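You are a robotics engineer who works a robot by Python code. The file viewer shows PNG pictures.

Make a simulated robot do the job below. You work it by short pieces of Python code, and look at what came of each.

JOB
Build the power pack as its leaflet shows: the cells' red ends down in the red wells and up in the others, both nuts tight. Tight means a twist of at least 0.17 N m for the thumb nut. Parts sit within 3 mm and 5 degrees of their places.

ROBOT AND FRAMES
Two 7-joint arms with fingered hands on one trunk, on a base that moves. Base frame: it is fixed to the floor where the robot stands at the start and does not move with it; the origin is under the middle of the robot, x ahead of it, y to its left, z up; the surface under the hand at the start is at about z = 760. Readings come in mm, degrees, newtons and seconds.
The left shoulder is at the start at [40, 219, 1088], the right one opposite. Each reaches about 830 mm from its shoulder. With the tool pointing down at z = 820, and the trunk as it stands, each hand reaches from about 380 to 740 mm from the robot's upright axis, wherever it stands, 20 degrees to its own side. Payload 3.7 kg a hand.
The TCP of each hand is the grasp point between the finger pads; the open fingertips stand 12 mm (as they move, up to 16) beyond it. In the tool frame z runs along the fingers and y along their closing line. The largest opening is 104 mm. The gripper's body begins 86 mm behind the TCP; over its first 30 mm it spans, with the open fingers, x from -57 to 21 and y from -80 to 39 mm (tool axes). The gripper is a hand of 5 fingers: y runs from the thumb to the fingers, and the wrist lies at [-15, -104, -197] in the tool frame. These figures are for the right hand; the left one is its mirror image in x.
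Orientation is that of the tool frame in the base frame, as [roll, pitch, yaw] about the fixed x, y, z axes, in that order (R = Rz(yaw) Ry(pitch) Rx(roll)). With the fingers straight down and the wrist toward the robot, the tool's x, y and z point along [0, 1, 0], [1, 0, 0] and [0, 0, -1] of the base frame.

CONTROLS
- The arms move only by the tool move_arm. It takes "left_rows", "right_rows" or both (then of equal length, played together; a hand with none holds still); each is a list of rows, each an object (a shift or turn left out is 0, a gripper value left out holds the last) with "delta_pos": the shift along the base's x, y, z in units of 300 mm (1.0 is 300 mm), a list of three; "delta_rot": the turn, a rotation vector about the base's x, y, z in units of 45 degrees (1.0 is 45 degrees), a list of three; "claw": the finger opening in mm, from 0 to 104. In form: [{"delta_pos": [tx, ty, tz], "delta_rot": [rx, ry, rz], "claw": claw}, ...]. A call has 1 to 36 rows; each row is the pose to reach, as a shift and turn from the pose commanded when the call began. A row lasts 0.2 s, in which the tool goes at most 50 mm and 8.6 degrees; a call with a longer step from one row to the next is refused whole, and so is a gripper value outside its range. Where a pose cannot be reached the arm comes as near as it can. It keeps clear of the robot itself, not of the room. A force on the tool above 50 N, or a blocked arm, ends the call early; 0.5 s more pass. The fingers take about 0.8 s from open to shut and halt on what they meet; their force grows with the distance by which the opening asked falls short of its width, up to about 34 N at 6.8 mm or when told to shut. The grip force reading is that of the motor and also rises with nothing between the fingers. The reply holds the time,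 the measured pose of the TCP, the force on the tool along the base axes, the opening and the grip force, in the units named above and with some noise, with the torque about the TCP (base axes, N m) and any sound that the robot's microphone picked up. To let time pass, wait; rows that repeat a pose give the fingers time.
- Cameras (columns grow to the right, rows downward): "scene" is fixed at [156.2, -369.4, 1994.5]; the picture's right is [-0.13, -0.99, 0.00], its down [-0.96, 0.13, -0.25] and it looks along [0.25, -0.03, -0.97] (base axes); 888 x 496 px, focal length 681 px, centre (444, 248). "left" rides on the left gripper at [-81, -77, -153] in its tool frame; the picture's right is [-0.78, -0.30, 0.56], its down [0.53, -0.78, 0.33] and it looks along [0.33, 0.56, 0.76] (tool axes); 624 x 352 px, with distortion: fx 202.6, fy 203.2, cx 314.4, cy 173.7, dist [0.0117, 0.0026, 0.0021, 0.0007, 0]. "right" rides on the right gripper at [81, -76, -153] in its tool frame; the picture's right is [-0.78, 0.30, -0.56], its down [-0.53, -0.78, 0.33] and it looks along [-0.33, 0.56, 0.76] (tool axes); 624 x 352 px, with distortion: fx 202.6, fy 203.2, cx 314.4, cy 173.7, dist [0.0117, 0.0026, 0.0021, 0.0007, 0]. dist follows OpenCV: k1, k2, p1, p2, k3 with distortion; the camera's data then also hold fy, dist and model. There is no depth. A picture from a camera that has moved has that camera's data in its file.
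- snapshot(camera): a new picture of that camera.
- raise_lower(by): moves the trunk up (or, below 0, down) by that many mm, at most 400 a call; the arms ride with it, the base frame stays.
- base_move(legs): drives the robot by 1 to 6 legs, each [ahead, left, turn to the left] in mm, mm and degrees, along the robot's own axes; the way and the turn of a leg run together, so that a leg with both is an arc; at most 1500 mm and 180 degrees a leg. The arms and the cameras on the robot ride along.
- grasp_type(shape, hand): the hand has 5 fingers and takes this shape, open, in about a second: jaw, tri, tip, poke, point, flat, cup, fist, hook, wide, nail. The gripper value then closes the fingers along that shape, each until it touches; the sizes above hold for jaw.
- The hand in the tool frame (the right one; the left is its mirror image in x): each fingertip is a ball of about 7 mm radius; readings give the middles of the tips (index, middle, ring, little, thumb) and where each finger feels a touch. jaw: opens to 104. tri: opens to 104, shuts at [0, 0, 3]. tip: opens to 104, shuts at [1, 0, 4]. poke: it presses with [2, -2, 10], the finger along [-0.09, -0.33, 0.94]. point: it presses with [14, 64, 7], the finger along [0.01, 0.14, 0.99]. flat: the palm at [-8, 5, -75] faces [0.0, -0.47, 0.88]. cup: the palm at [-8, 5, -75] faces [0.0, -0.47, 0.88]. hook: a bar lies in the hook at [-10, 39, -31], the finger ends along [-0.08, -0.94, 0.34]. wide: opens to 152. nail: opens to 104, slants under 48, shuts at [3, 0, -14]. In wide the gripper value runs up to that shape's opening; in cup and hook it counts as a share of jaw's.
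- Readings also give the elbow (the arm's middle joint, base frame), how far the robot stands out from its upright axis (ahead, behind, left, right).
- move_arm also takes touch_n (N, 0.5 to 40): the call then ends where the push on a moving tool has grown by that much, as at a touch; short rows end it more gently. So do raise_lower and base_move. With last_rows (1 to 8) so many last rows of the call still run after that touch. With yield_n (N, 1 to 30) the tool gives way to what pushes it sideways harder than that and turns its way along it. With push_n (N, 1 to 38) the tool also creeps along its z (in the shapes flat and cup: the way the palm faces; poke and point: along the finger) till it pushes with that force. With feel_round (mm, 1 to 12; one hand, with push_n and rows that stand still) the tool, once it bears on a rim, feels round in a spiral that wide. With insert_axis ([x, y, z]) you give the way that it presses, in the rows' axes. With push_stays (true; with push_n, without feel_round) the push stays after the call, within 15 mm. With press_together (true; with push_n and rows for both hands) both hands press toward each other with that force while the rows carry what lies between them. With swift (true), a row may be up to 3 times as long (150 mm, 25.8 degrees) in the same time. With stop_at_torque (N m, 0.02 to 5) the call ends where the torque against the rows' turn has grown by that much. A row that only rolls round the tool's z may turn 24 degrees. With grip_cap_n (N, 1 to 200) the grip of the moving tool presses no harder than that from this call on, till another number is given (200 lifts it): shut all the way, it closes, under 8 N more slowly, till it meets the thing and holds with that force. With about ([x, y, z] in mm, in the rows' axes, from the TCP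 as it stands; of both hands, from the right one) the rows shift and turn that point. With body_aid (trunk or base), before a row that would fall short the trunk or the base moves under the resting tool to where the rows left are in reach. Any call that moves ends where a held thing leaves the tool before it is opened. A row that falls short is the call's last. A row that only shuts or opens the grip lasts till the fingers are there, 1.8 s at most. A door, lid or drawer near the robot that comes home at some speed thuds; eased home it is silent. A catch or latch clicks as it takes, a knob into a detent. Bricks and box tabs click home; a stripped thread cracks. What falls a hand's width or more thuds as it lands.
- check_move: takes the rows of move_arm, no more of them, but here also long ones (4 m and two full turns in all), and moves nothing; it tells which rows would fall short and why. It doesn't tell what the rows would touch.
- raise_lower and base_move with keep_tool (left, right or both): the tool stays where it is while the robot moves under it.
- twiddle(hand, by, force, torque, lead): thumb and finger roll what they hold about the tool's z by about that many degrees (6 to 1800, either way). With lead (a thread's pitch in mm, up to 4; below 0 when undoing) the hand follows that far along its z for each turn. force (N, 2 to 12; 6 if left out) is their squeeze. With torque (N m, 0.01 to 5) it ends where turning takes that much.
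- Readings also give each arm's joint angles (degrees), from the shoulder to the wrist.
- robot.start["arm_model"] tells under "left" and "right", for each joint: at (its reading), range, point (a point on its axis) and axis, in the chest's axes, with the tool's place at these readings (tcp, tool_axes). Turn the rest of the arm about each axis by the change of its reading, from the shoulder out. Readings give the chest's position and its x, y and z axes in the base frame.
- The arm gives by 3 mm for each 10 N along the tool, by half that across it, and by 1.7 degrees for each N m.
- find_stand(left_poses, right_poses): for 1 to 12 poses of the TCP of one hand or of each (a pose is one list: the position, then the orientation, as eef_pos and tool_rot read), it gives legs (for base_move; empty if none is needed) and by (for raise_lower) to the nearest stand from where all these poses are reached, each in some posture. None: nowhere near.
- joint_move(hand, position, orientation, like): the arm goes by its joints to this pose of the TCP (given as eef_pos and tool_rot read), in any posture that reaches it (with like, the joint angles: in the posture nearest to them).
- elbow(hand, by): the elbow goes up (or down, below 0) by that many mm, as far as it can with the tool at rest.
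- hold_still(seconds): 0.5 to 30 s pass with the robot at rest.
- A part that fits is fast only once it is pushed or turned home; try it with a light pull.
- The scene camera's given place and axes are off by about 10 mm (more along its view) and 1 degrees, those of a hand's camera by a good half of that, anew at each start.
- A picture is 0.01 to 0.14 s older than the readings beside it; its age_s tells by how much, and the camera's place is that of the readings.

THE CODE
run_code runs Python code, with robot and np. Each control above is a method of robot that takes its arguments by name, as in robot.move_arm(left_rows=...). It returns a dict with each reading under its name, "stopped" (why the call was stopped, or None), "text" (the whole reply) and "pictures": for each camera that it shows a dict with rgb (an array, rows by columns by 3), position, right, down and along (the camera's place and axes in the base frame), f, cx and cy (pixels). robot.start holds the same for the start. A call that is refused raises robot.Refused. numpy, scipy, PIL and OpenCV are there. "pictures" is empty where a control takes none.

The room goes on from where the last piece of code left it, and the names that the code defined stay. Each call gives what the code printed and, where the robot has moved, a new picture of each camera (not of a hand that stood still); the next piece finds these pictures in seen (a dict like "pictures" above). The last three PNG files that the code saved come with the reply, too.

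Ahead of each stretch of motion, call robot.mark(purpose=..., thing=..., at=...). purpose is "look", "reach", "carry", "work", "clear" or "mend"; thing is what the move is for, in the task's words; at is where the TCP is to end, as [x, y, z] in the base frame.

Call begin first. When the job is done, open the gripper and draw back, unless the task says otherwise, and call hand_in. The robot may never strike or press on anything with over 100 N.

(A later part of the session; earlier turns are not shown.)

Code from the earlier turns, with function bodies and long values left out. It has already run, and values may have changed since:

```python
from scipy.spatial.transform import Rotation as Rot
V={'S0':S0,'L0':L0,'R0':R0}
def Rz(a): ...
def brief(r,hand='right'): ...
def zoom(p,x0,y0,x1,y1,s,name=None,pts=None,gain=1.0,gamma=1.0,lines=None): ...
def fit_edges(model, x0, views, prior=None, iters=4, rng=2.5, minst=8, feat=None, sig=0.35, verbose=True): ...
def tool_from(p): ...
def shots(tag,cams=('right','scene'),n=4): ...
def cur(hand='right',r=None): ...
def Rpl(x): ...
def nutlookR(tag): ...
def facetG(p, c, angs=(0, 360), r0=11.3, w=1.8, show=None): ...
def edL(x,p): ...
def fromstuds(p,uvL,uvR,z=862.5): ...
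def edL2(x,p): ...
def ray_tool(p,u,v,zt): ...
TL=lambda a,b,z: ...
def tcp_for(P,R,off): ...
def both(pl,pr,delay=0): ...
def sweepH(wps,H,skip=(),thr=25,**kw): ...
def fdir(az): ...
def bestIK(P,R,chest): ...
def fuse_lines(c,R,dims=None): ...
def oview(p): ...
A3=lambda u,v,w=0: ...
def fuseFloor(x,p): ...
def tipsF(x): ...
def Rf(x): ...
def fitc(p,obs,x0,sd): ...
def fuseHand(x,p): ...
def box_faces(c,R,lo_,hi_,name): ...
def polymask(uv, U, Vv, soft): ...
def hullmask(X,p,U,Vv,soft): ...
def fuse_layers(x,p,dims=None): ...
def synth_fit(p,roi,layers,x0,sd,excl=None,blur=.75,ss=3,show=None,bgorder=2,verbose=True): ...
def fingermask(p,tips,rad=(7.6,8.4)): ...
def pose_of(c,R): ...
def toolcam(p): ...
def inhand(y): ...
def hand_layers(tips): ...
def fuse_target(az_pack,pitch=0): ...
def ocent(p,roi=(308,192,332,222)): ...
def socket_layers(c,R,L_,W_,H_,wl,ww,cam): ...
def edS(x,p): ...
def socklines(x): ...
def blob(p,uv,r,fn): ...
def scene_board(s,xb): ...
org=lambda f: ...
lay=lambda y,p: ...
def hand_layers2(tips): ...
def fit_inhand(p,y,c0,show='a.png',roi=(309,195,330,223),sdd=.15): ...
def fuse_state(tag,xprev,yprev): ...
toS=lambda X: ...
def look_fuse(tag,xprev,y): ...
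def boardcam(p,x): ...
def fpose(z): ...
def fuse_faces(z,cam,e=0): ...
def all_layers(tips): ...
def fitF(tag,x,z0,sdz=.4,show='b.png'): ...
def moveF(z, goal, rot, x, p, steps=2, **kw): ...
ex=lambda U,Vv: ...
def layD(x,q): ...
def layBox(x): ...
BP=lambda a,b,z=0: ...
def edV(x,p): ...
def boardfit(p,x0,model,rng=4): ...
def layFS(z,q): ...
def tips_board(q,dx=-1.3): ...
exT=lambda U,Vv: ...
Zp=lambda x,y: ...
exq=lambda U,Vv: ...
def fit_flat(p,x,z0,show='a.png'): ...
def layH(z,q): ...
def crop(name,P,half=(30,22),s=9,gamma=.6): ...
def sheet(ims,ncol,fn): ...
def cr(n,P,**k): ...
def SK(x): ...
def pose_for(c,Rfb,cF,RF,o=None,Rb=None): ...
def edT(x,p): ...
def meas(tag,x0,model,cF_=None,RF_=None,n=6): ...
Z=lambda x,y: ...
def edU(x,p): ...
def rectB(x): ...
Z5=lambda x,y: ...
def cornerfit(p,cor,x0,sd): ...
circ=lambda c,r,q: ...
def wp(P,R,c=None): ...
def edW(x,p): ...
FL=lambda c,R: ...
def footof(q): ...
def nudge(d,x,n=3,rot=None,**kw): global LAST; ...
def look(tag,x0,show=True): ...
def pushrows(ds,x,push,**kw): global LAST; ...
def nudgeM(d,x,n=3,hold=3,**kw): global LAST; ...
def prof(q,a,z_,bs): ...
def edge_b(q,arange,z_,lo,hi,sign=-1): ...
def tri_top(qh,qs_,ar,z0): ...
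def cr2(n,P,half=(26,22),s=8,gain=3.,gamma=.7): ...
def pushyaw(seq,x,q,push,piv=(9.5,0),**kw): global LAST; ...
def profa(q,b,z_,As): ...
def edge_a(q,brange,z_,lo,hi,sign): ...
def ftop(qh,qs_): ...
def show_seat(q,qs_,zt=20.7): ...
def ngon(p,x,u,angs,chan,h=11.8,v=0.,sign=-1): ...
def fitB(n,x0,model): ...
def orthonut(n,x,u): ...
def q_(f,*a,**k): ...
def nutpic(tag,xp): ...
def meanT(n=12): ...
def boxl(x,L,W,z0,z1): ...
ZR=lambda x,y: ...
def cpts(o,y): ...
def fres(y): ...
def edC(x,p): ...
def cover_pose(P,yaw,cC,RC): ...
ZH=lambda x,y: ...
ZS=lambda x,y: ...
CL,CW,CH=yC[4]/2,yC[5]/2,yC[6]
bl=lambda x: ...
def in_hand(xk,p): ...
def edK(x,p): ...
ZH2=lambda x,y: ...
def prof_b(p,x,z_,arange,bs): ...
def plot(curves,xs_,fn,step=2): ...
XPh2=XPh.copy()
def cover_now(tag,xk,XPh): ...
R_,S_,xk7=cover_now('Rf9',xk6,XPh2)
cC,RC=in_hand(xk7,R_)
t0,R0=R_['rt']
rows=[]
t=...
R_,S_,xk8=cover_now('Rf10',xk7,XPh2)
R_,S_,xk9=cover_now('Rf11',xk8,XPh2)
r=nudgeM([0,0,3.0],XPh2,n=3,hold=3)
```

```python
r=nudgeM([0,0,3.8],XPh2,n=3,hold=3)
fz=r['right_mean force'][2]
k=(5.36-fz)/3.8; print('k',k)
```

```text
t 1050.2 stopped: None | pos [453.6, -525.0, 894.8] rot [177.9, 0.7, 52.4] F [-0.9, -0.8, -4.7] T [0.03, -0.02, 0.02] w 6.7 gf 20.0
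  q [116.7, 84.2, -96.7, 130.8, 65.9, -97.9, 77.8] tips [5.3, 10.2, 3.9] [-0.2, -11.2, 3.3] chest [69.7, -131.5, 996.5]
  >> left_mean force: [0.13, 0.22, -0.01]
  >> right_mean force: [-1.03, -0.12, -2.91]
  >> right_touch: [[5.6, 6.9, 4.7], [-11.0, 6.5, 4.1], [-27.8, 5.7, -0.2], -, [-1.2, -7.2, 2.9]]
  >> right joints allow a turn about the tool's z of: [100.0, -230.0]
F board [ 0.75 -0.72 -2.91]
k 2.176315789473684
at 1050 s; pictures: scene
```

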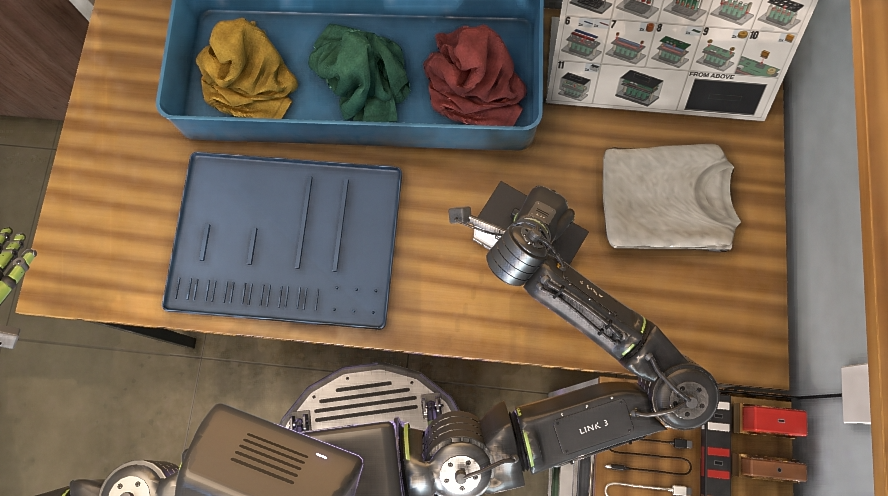

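```python
robot.mark(purpose='clear',thing='cover',at=[454.0,-525.0,895.0])
dz=-1.8/300
rows=[{'delta_pos':[0,0,dz*.5]},{'delta_pos':[0,0,dz]},{'delta_pos':[0,0,dz],'claw':20},{'delta_pos':[0,0,dz],'claw':40}]
r=robot.move_arm(right_rows=rows); LAST=r; brief(r,'right')
R_,S_,xk10=cover_now('Rf12',xk9,XPh2) if False else (None,None,None)
R_,S_=shots('Rf12',n=6); R_['rt']=tool_from(R_)
xk10=fit_edges(edK,xk9,[R_],lambda y:(y-xk9)/3,iters=8,rng=2,minst=4); Rk=Rpl(xk10)
print('bottom centre rel base',((xk10[:3]-CH*Rk[:,2]-XPh2[:3])@Rz(XPh2[3])).round(2))
```

```text
t 1052.2 stopped: None | pos [453.7, -524.4, 895.4] rot [177.7, 0.7, 52.5] F [0.2, 1.3, -0.1] T [0.02, 0.0, -0.02] w 38.8 gf 0.1
  q [116.5, 84.3, -96.7, 131.0, 65.6, -97.8, 77.9] tips [5.9, 27.1, 3.5] [-0.5, -28.9, 3.2] chest [69.7, -131.3, 996.5]
  >> left_mean force: [0.17, 0.48, 0.18]
  >> right_mean force: [-0.17, -0.11, 0.2]
  >> right joints allow a turn about the tool's z of: [100.0, -230.0]
fit [ 452.05 -527.08  878.83 -129.92    0.4     0.18] +- [0.07 0.07 0.17 0.06 0.05 0.1 ] n [99] rms 0.14
bottom centre rel base [0.5  0.23 0.25]
at 1052 s; pictures: scene, right
```

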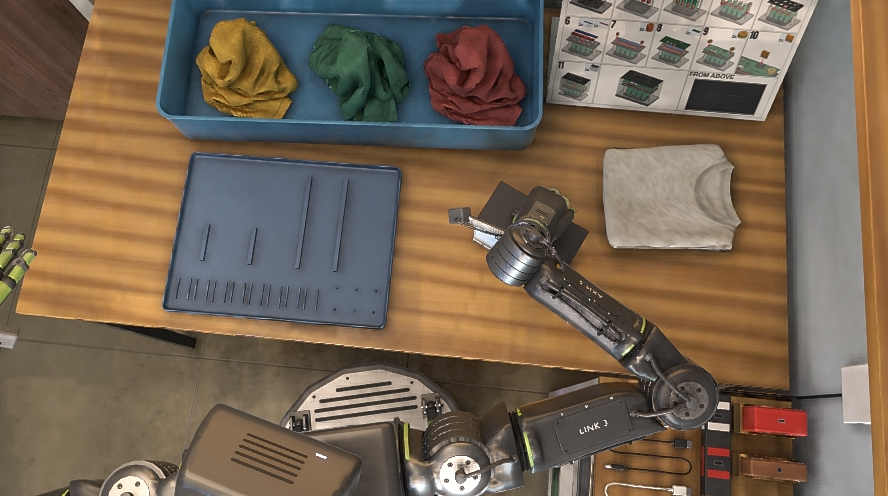

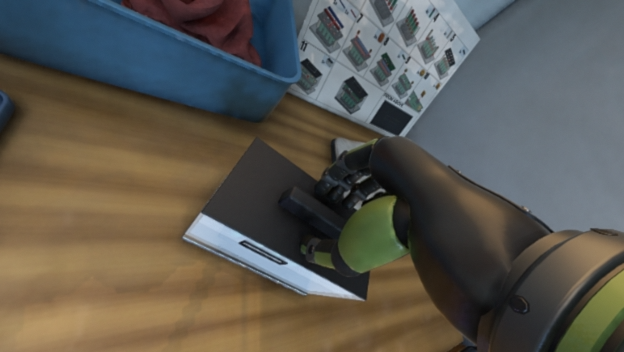

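```python
p0,R0=cur()
pts=[[0,0,20],[0,0,45],[-3,12,70],[-10,40,88],[-18,75,98],[-25,110,103],[-30,140,105],[-33,155,105]]
rows=[{'delta_pos':(np.array(p)/300).tolist(),'claw':40+ (i>1)*10} for i,p in enumerate(pts)]
c=robot.check_move(right_rows=rows); print(c['text'][:400])
```

```text
every row is in reach
right fingertips at the last pose, as now bent (base frame): [[447.0, -381.0, 996.0], [437.0, -395.0, 996.0], [426.0, -408.0, 1000.0], [418.0, -421.0, 1013.0], [399.0, -353.0, 995.0]]
at 1052 s; pictures: scene
```

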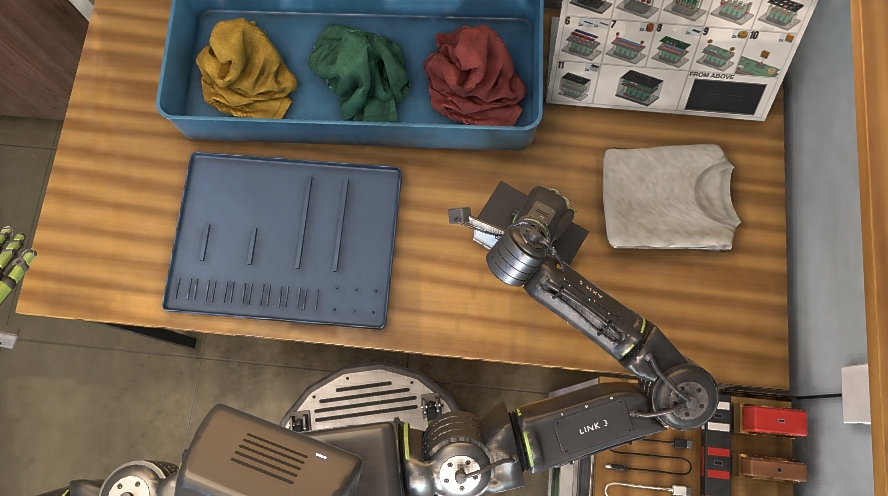

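```python
robot.mark(purpose='clear',thing='cover',at=(p0+pts[-1]).round(0).tolist())
r=robot.move_arm(right_rows=rows); LAST=r; brief(r,'right')
R_,S_=shots('Rf13',n=8); R_['rt']=tool_from(R_)
zoom(R_,220,110,400,290,5,'a.png',gamma=.8)
zoom(S_,450,160,610,300,6,'b.png',gamma=.8)
```

```text
t 1054.3 stopped: None | pos [422.8, -367.5, 999.2] rot [177.6, 0.7, 52.5] F [-0.7, 0.3, 0.1] T [0.01, -0.01, 0.01] w 49.6 gf 0.1
  q [144.0, 51.7, -103.5, 129.6, 96.6, -106.7, 105.4] tips [6.7, 32.5, 4.0] [-0.1, -33.8, 2.2] chest [68.0, -131.3, 993.6]
  >> right joints allow a turn about the tool's z of: [90.0, -250.0]
at 1054 s; pictures: scene, right, a.png, b.png
```

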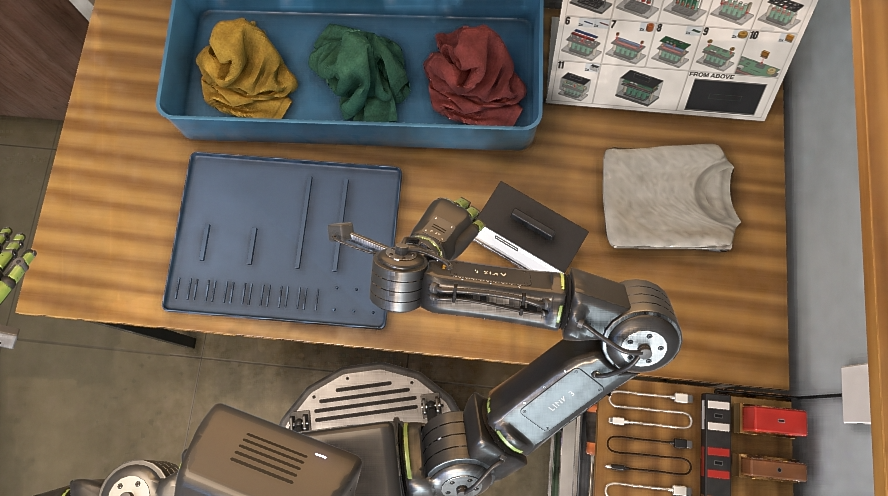

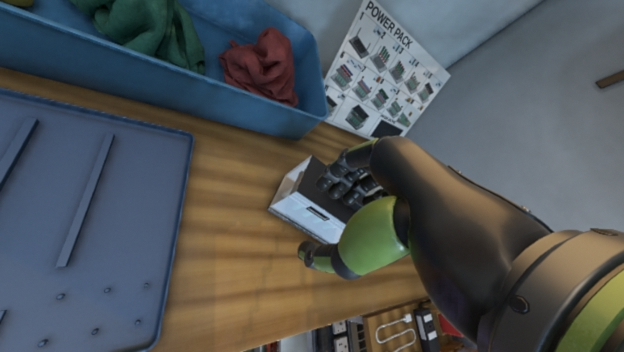

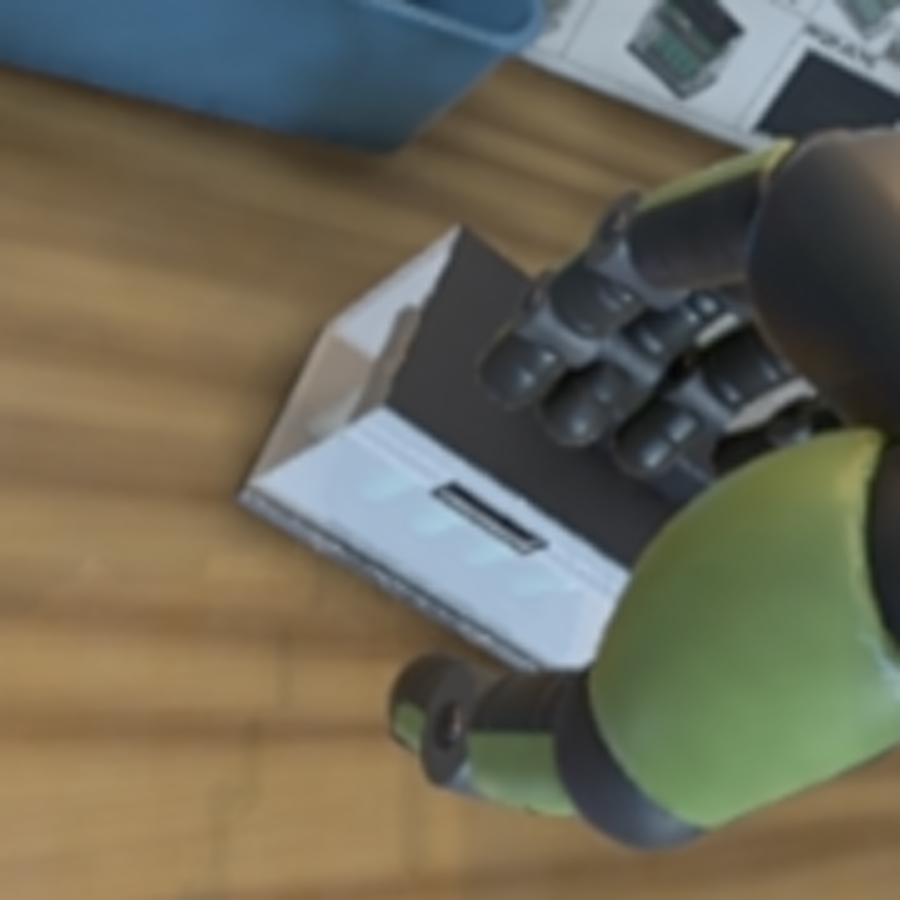

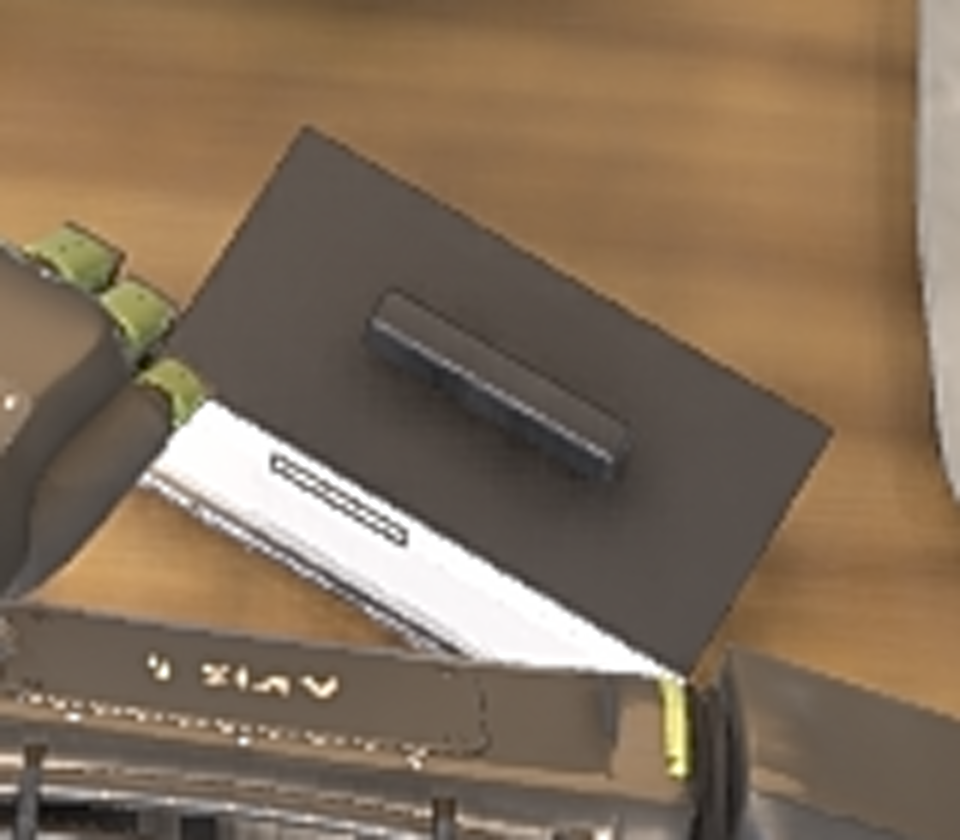

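```python
print(LAST['right_elbow'], LAST['right_eef_pos'], LAST['left_eef_pos'])
xk11=fit_edges(edK,xk10,[R_],lambda y:(y-xk10)/3,iters=8,rng=2,minst=4); Rk=Rpl(xk11)
print('bottom centre rel base',((xk11[:3]-CH*Rk[:,2]-XPh2[:3])@Rz(XPh2[3])).round(2))
zoom(S_,545,0,820,125,4,'a.png',gamma=.9)
zoom(S_,550,62,680,112,9,'b.png',gamma=.7)
```

```text
[232.9, -589.5, 1165.5] [422.8, -367.5, 999.2] [428.6, 291.8, 951.4]
fit [ 454.67 -527.25  876.42 -128.85    0.99    0.98] +- [0.24 0.57 0.8  0.2  0.14 0.27] n [78] rms 0.24
bottom centre rel base [-2.55  3.43 -2.13]
at 1054 s; pictures: a.png, b.png
```

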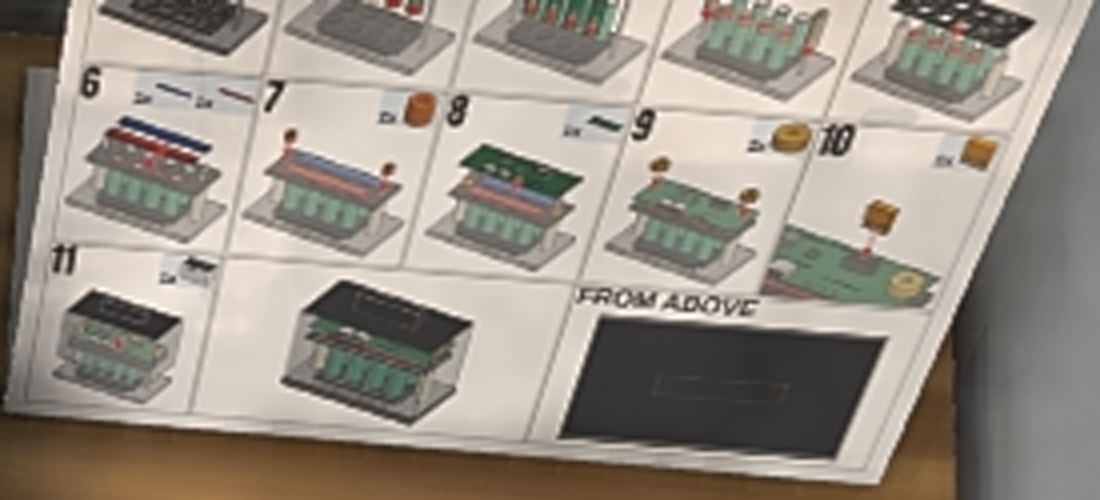

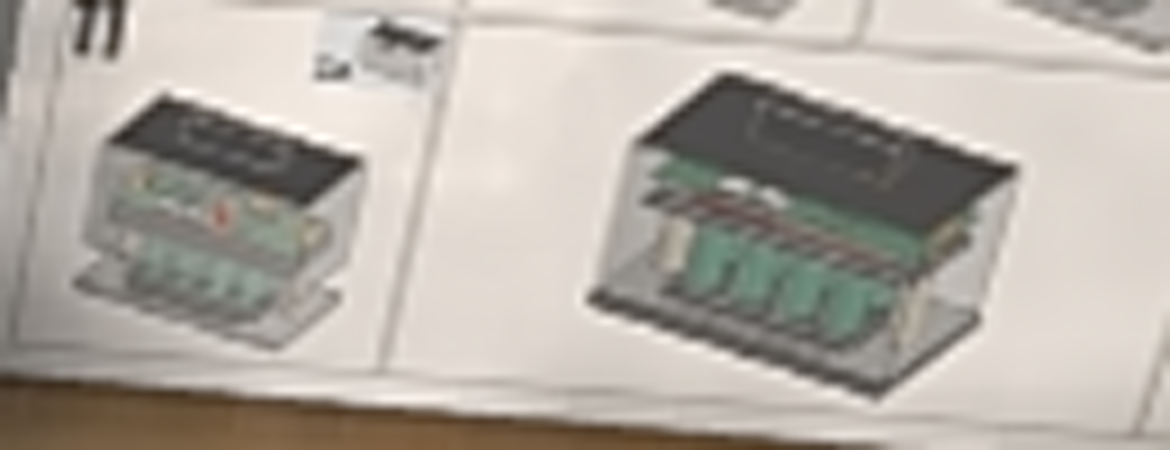

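```python
import cv2
from PIL import Image
def g(p): return cv2.cvtColor(np.asarray(p.get('f32',p['rgb'])).astype(np.float32),cv2.COLOR_RGB2GRAY)
for name,(x0,y0,x1,y1) in {'far-left corner':(488,174,514,196),'far-right corner':(576,220,596,244),'near-left base':(484,240,486,242)}.items():
    if x1-x0<8: continue
    for a in ('SRf11','SRf12'):
        A=g(V[a])[y0:y1,x0:x1]; B=g(V['SRf13'])[y0:y1,x0:x1]
        w=np.eye(2,3,dtype=np.float32)
        cc,w=cv2.findTransformECC(A,B,w,cv2.MOTION_TRANSLATION,(3,100,1e-6),None,3)
        print(name,a,'shift px',w[:,2].round(2),'mm',(w[:,2]*1140/681).round(2),round(cc,3))
ims=[np.asarray(V[k]['rgb'])[170:285,460:600] for k in ('SRf12','SRf13')]
Image.fromarray(np.hstack(ims).astype(np.uint8)).resize((280*4,115*4),Image.LANCZOS).save('a.png')
```

```text
far-left corner SRf11 shift px [-0.02 -0.04] mm [-0.03 -0.07] 0.995
far-left corner SRf12 shift px [-0.02 -0.  ] mm [-0.03 -0.01] 0.998
far-right corner SRf11 shift px [ 0.08 -0.13] mm [ 0.14 -0.21] 0.987
far-right corner SRf12 shift px [ 0.09 -0.11] mm [ 0.15 -0.19] 0.984
at 1054 s; pictures: a.png
```

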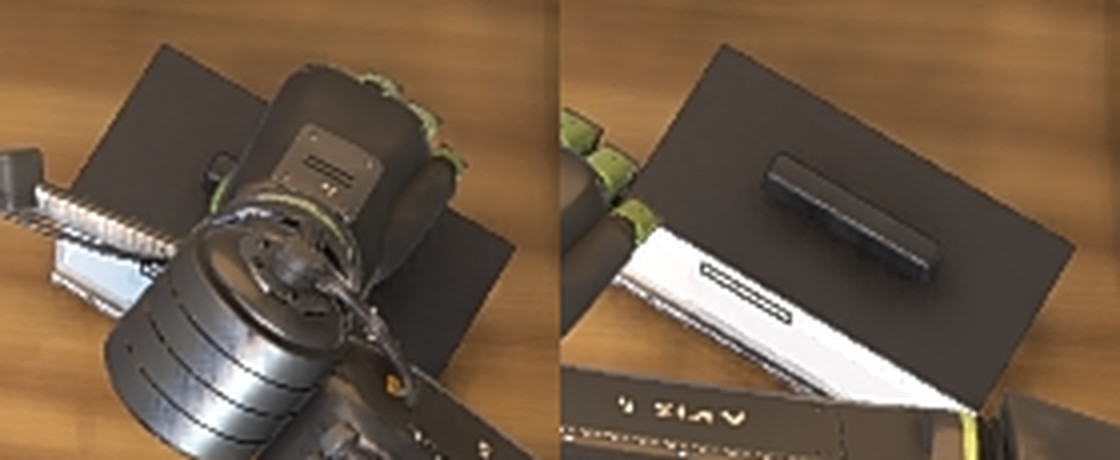

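Request:
hand_in()

```text
Handed in.
```

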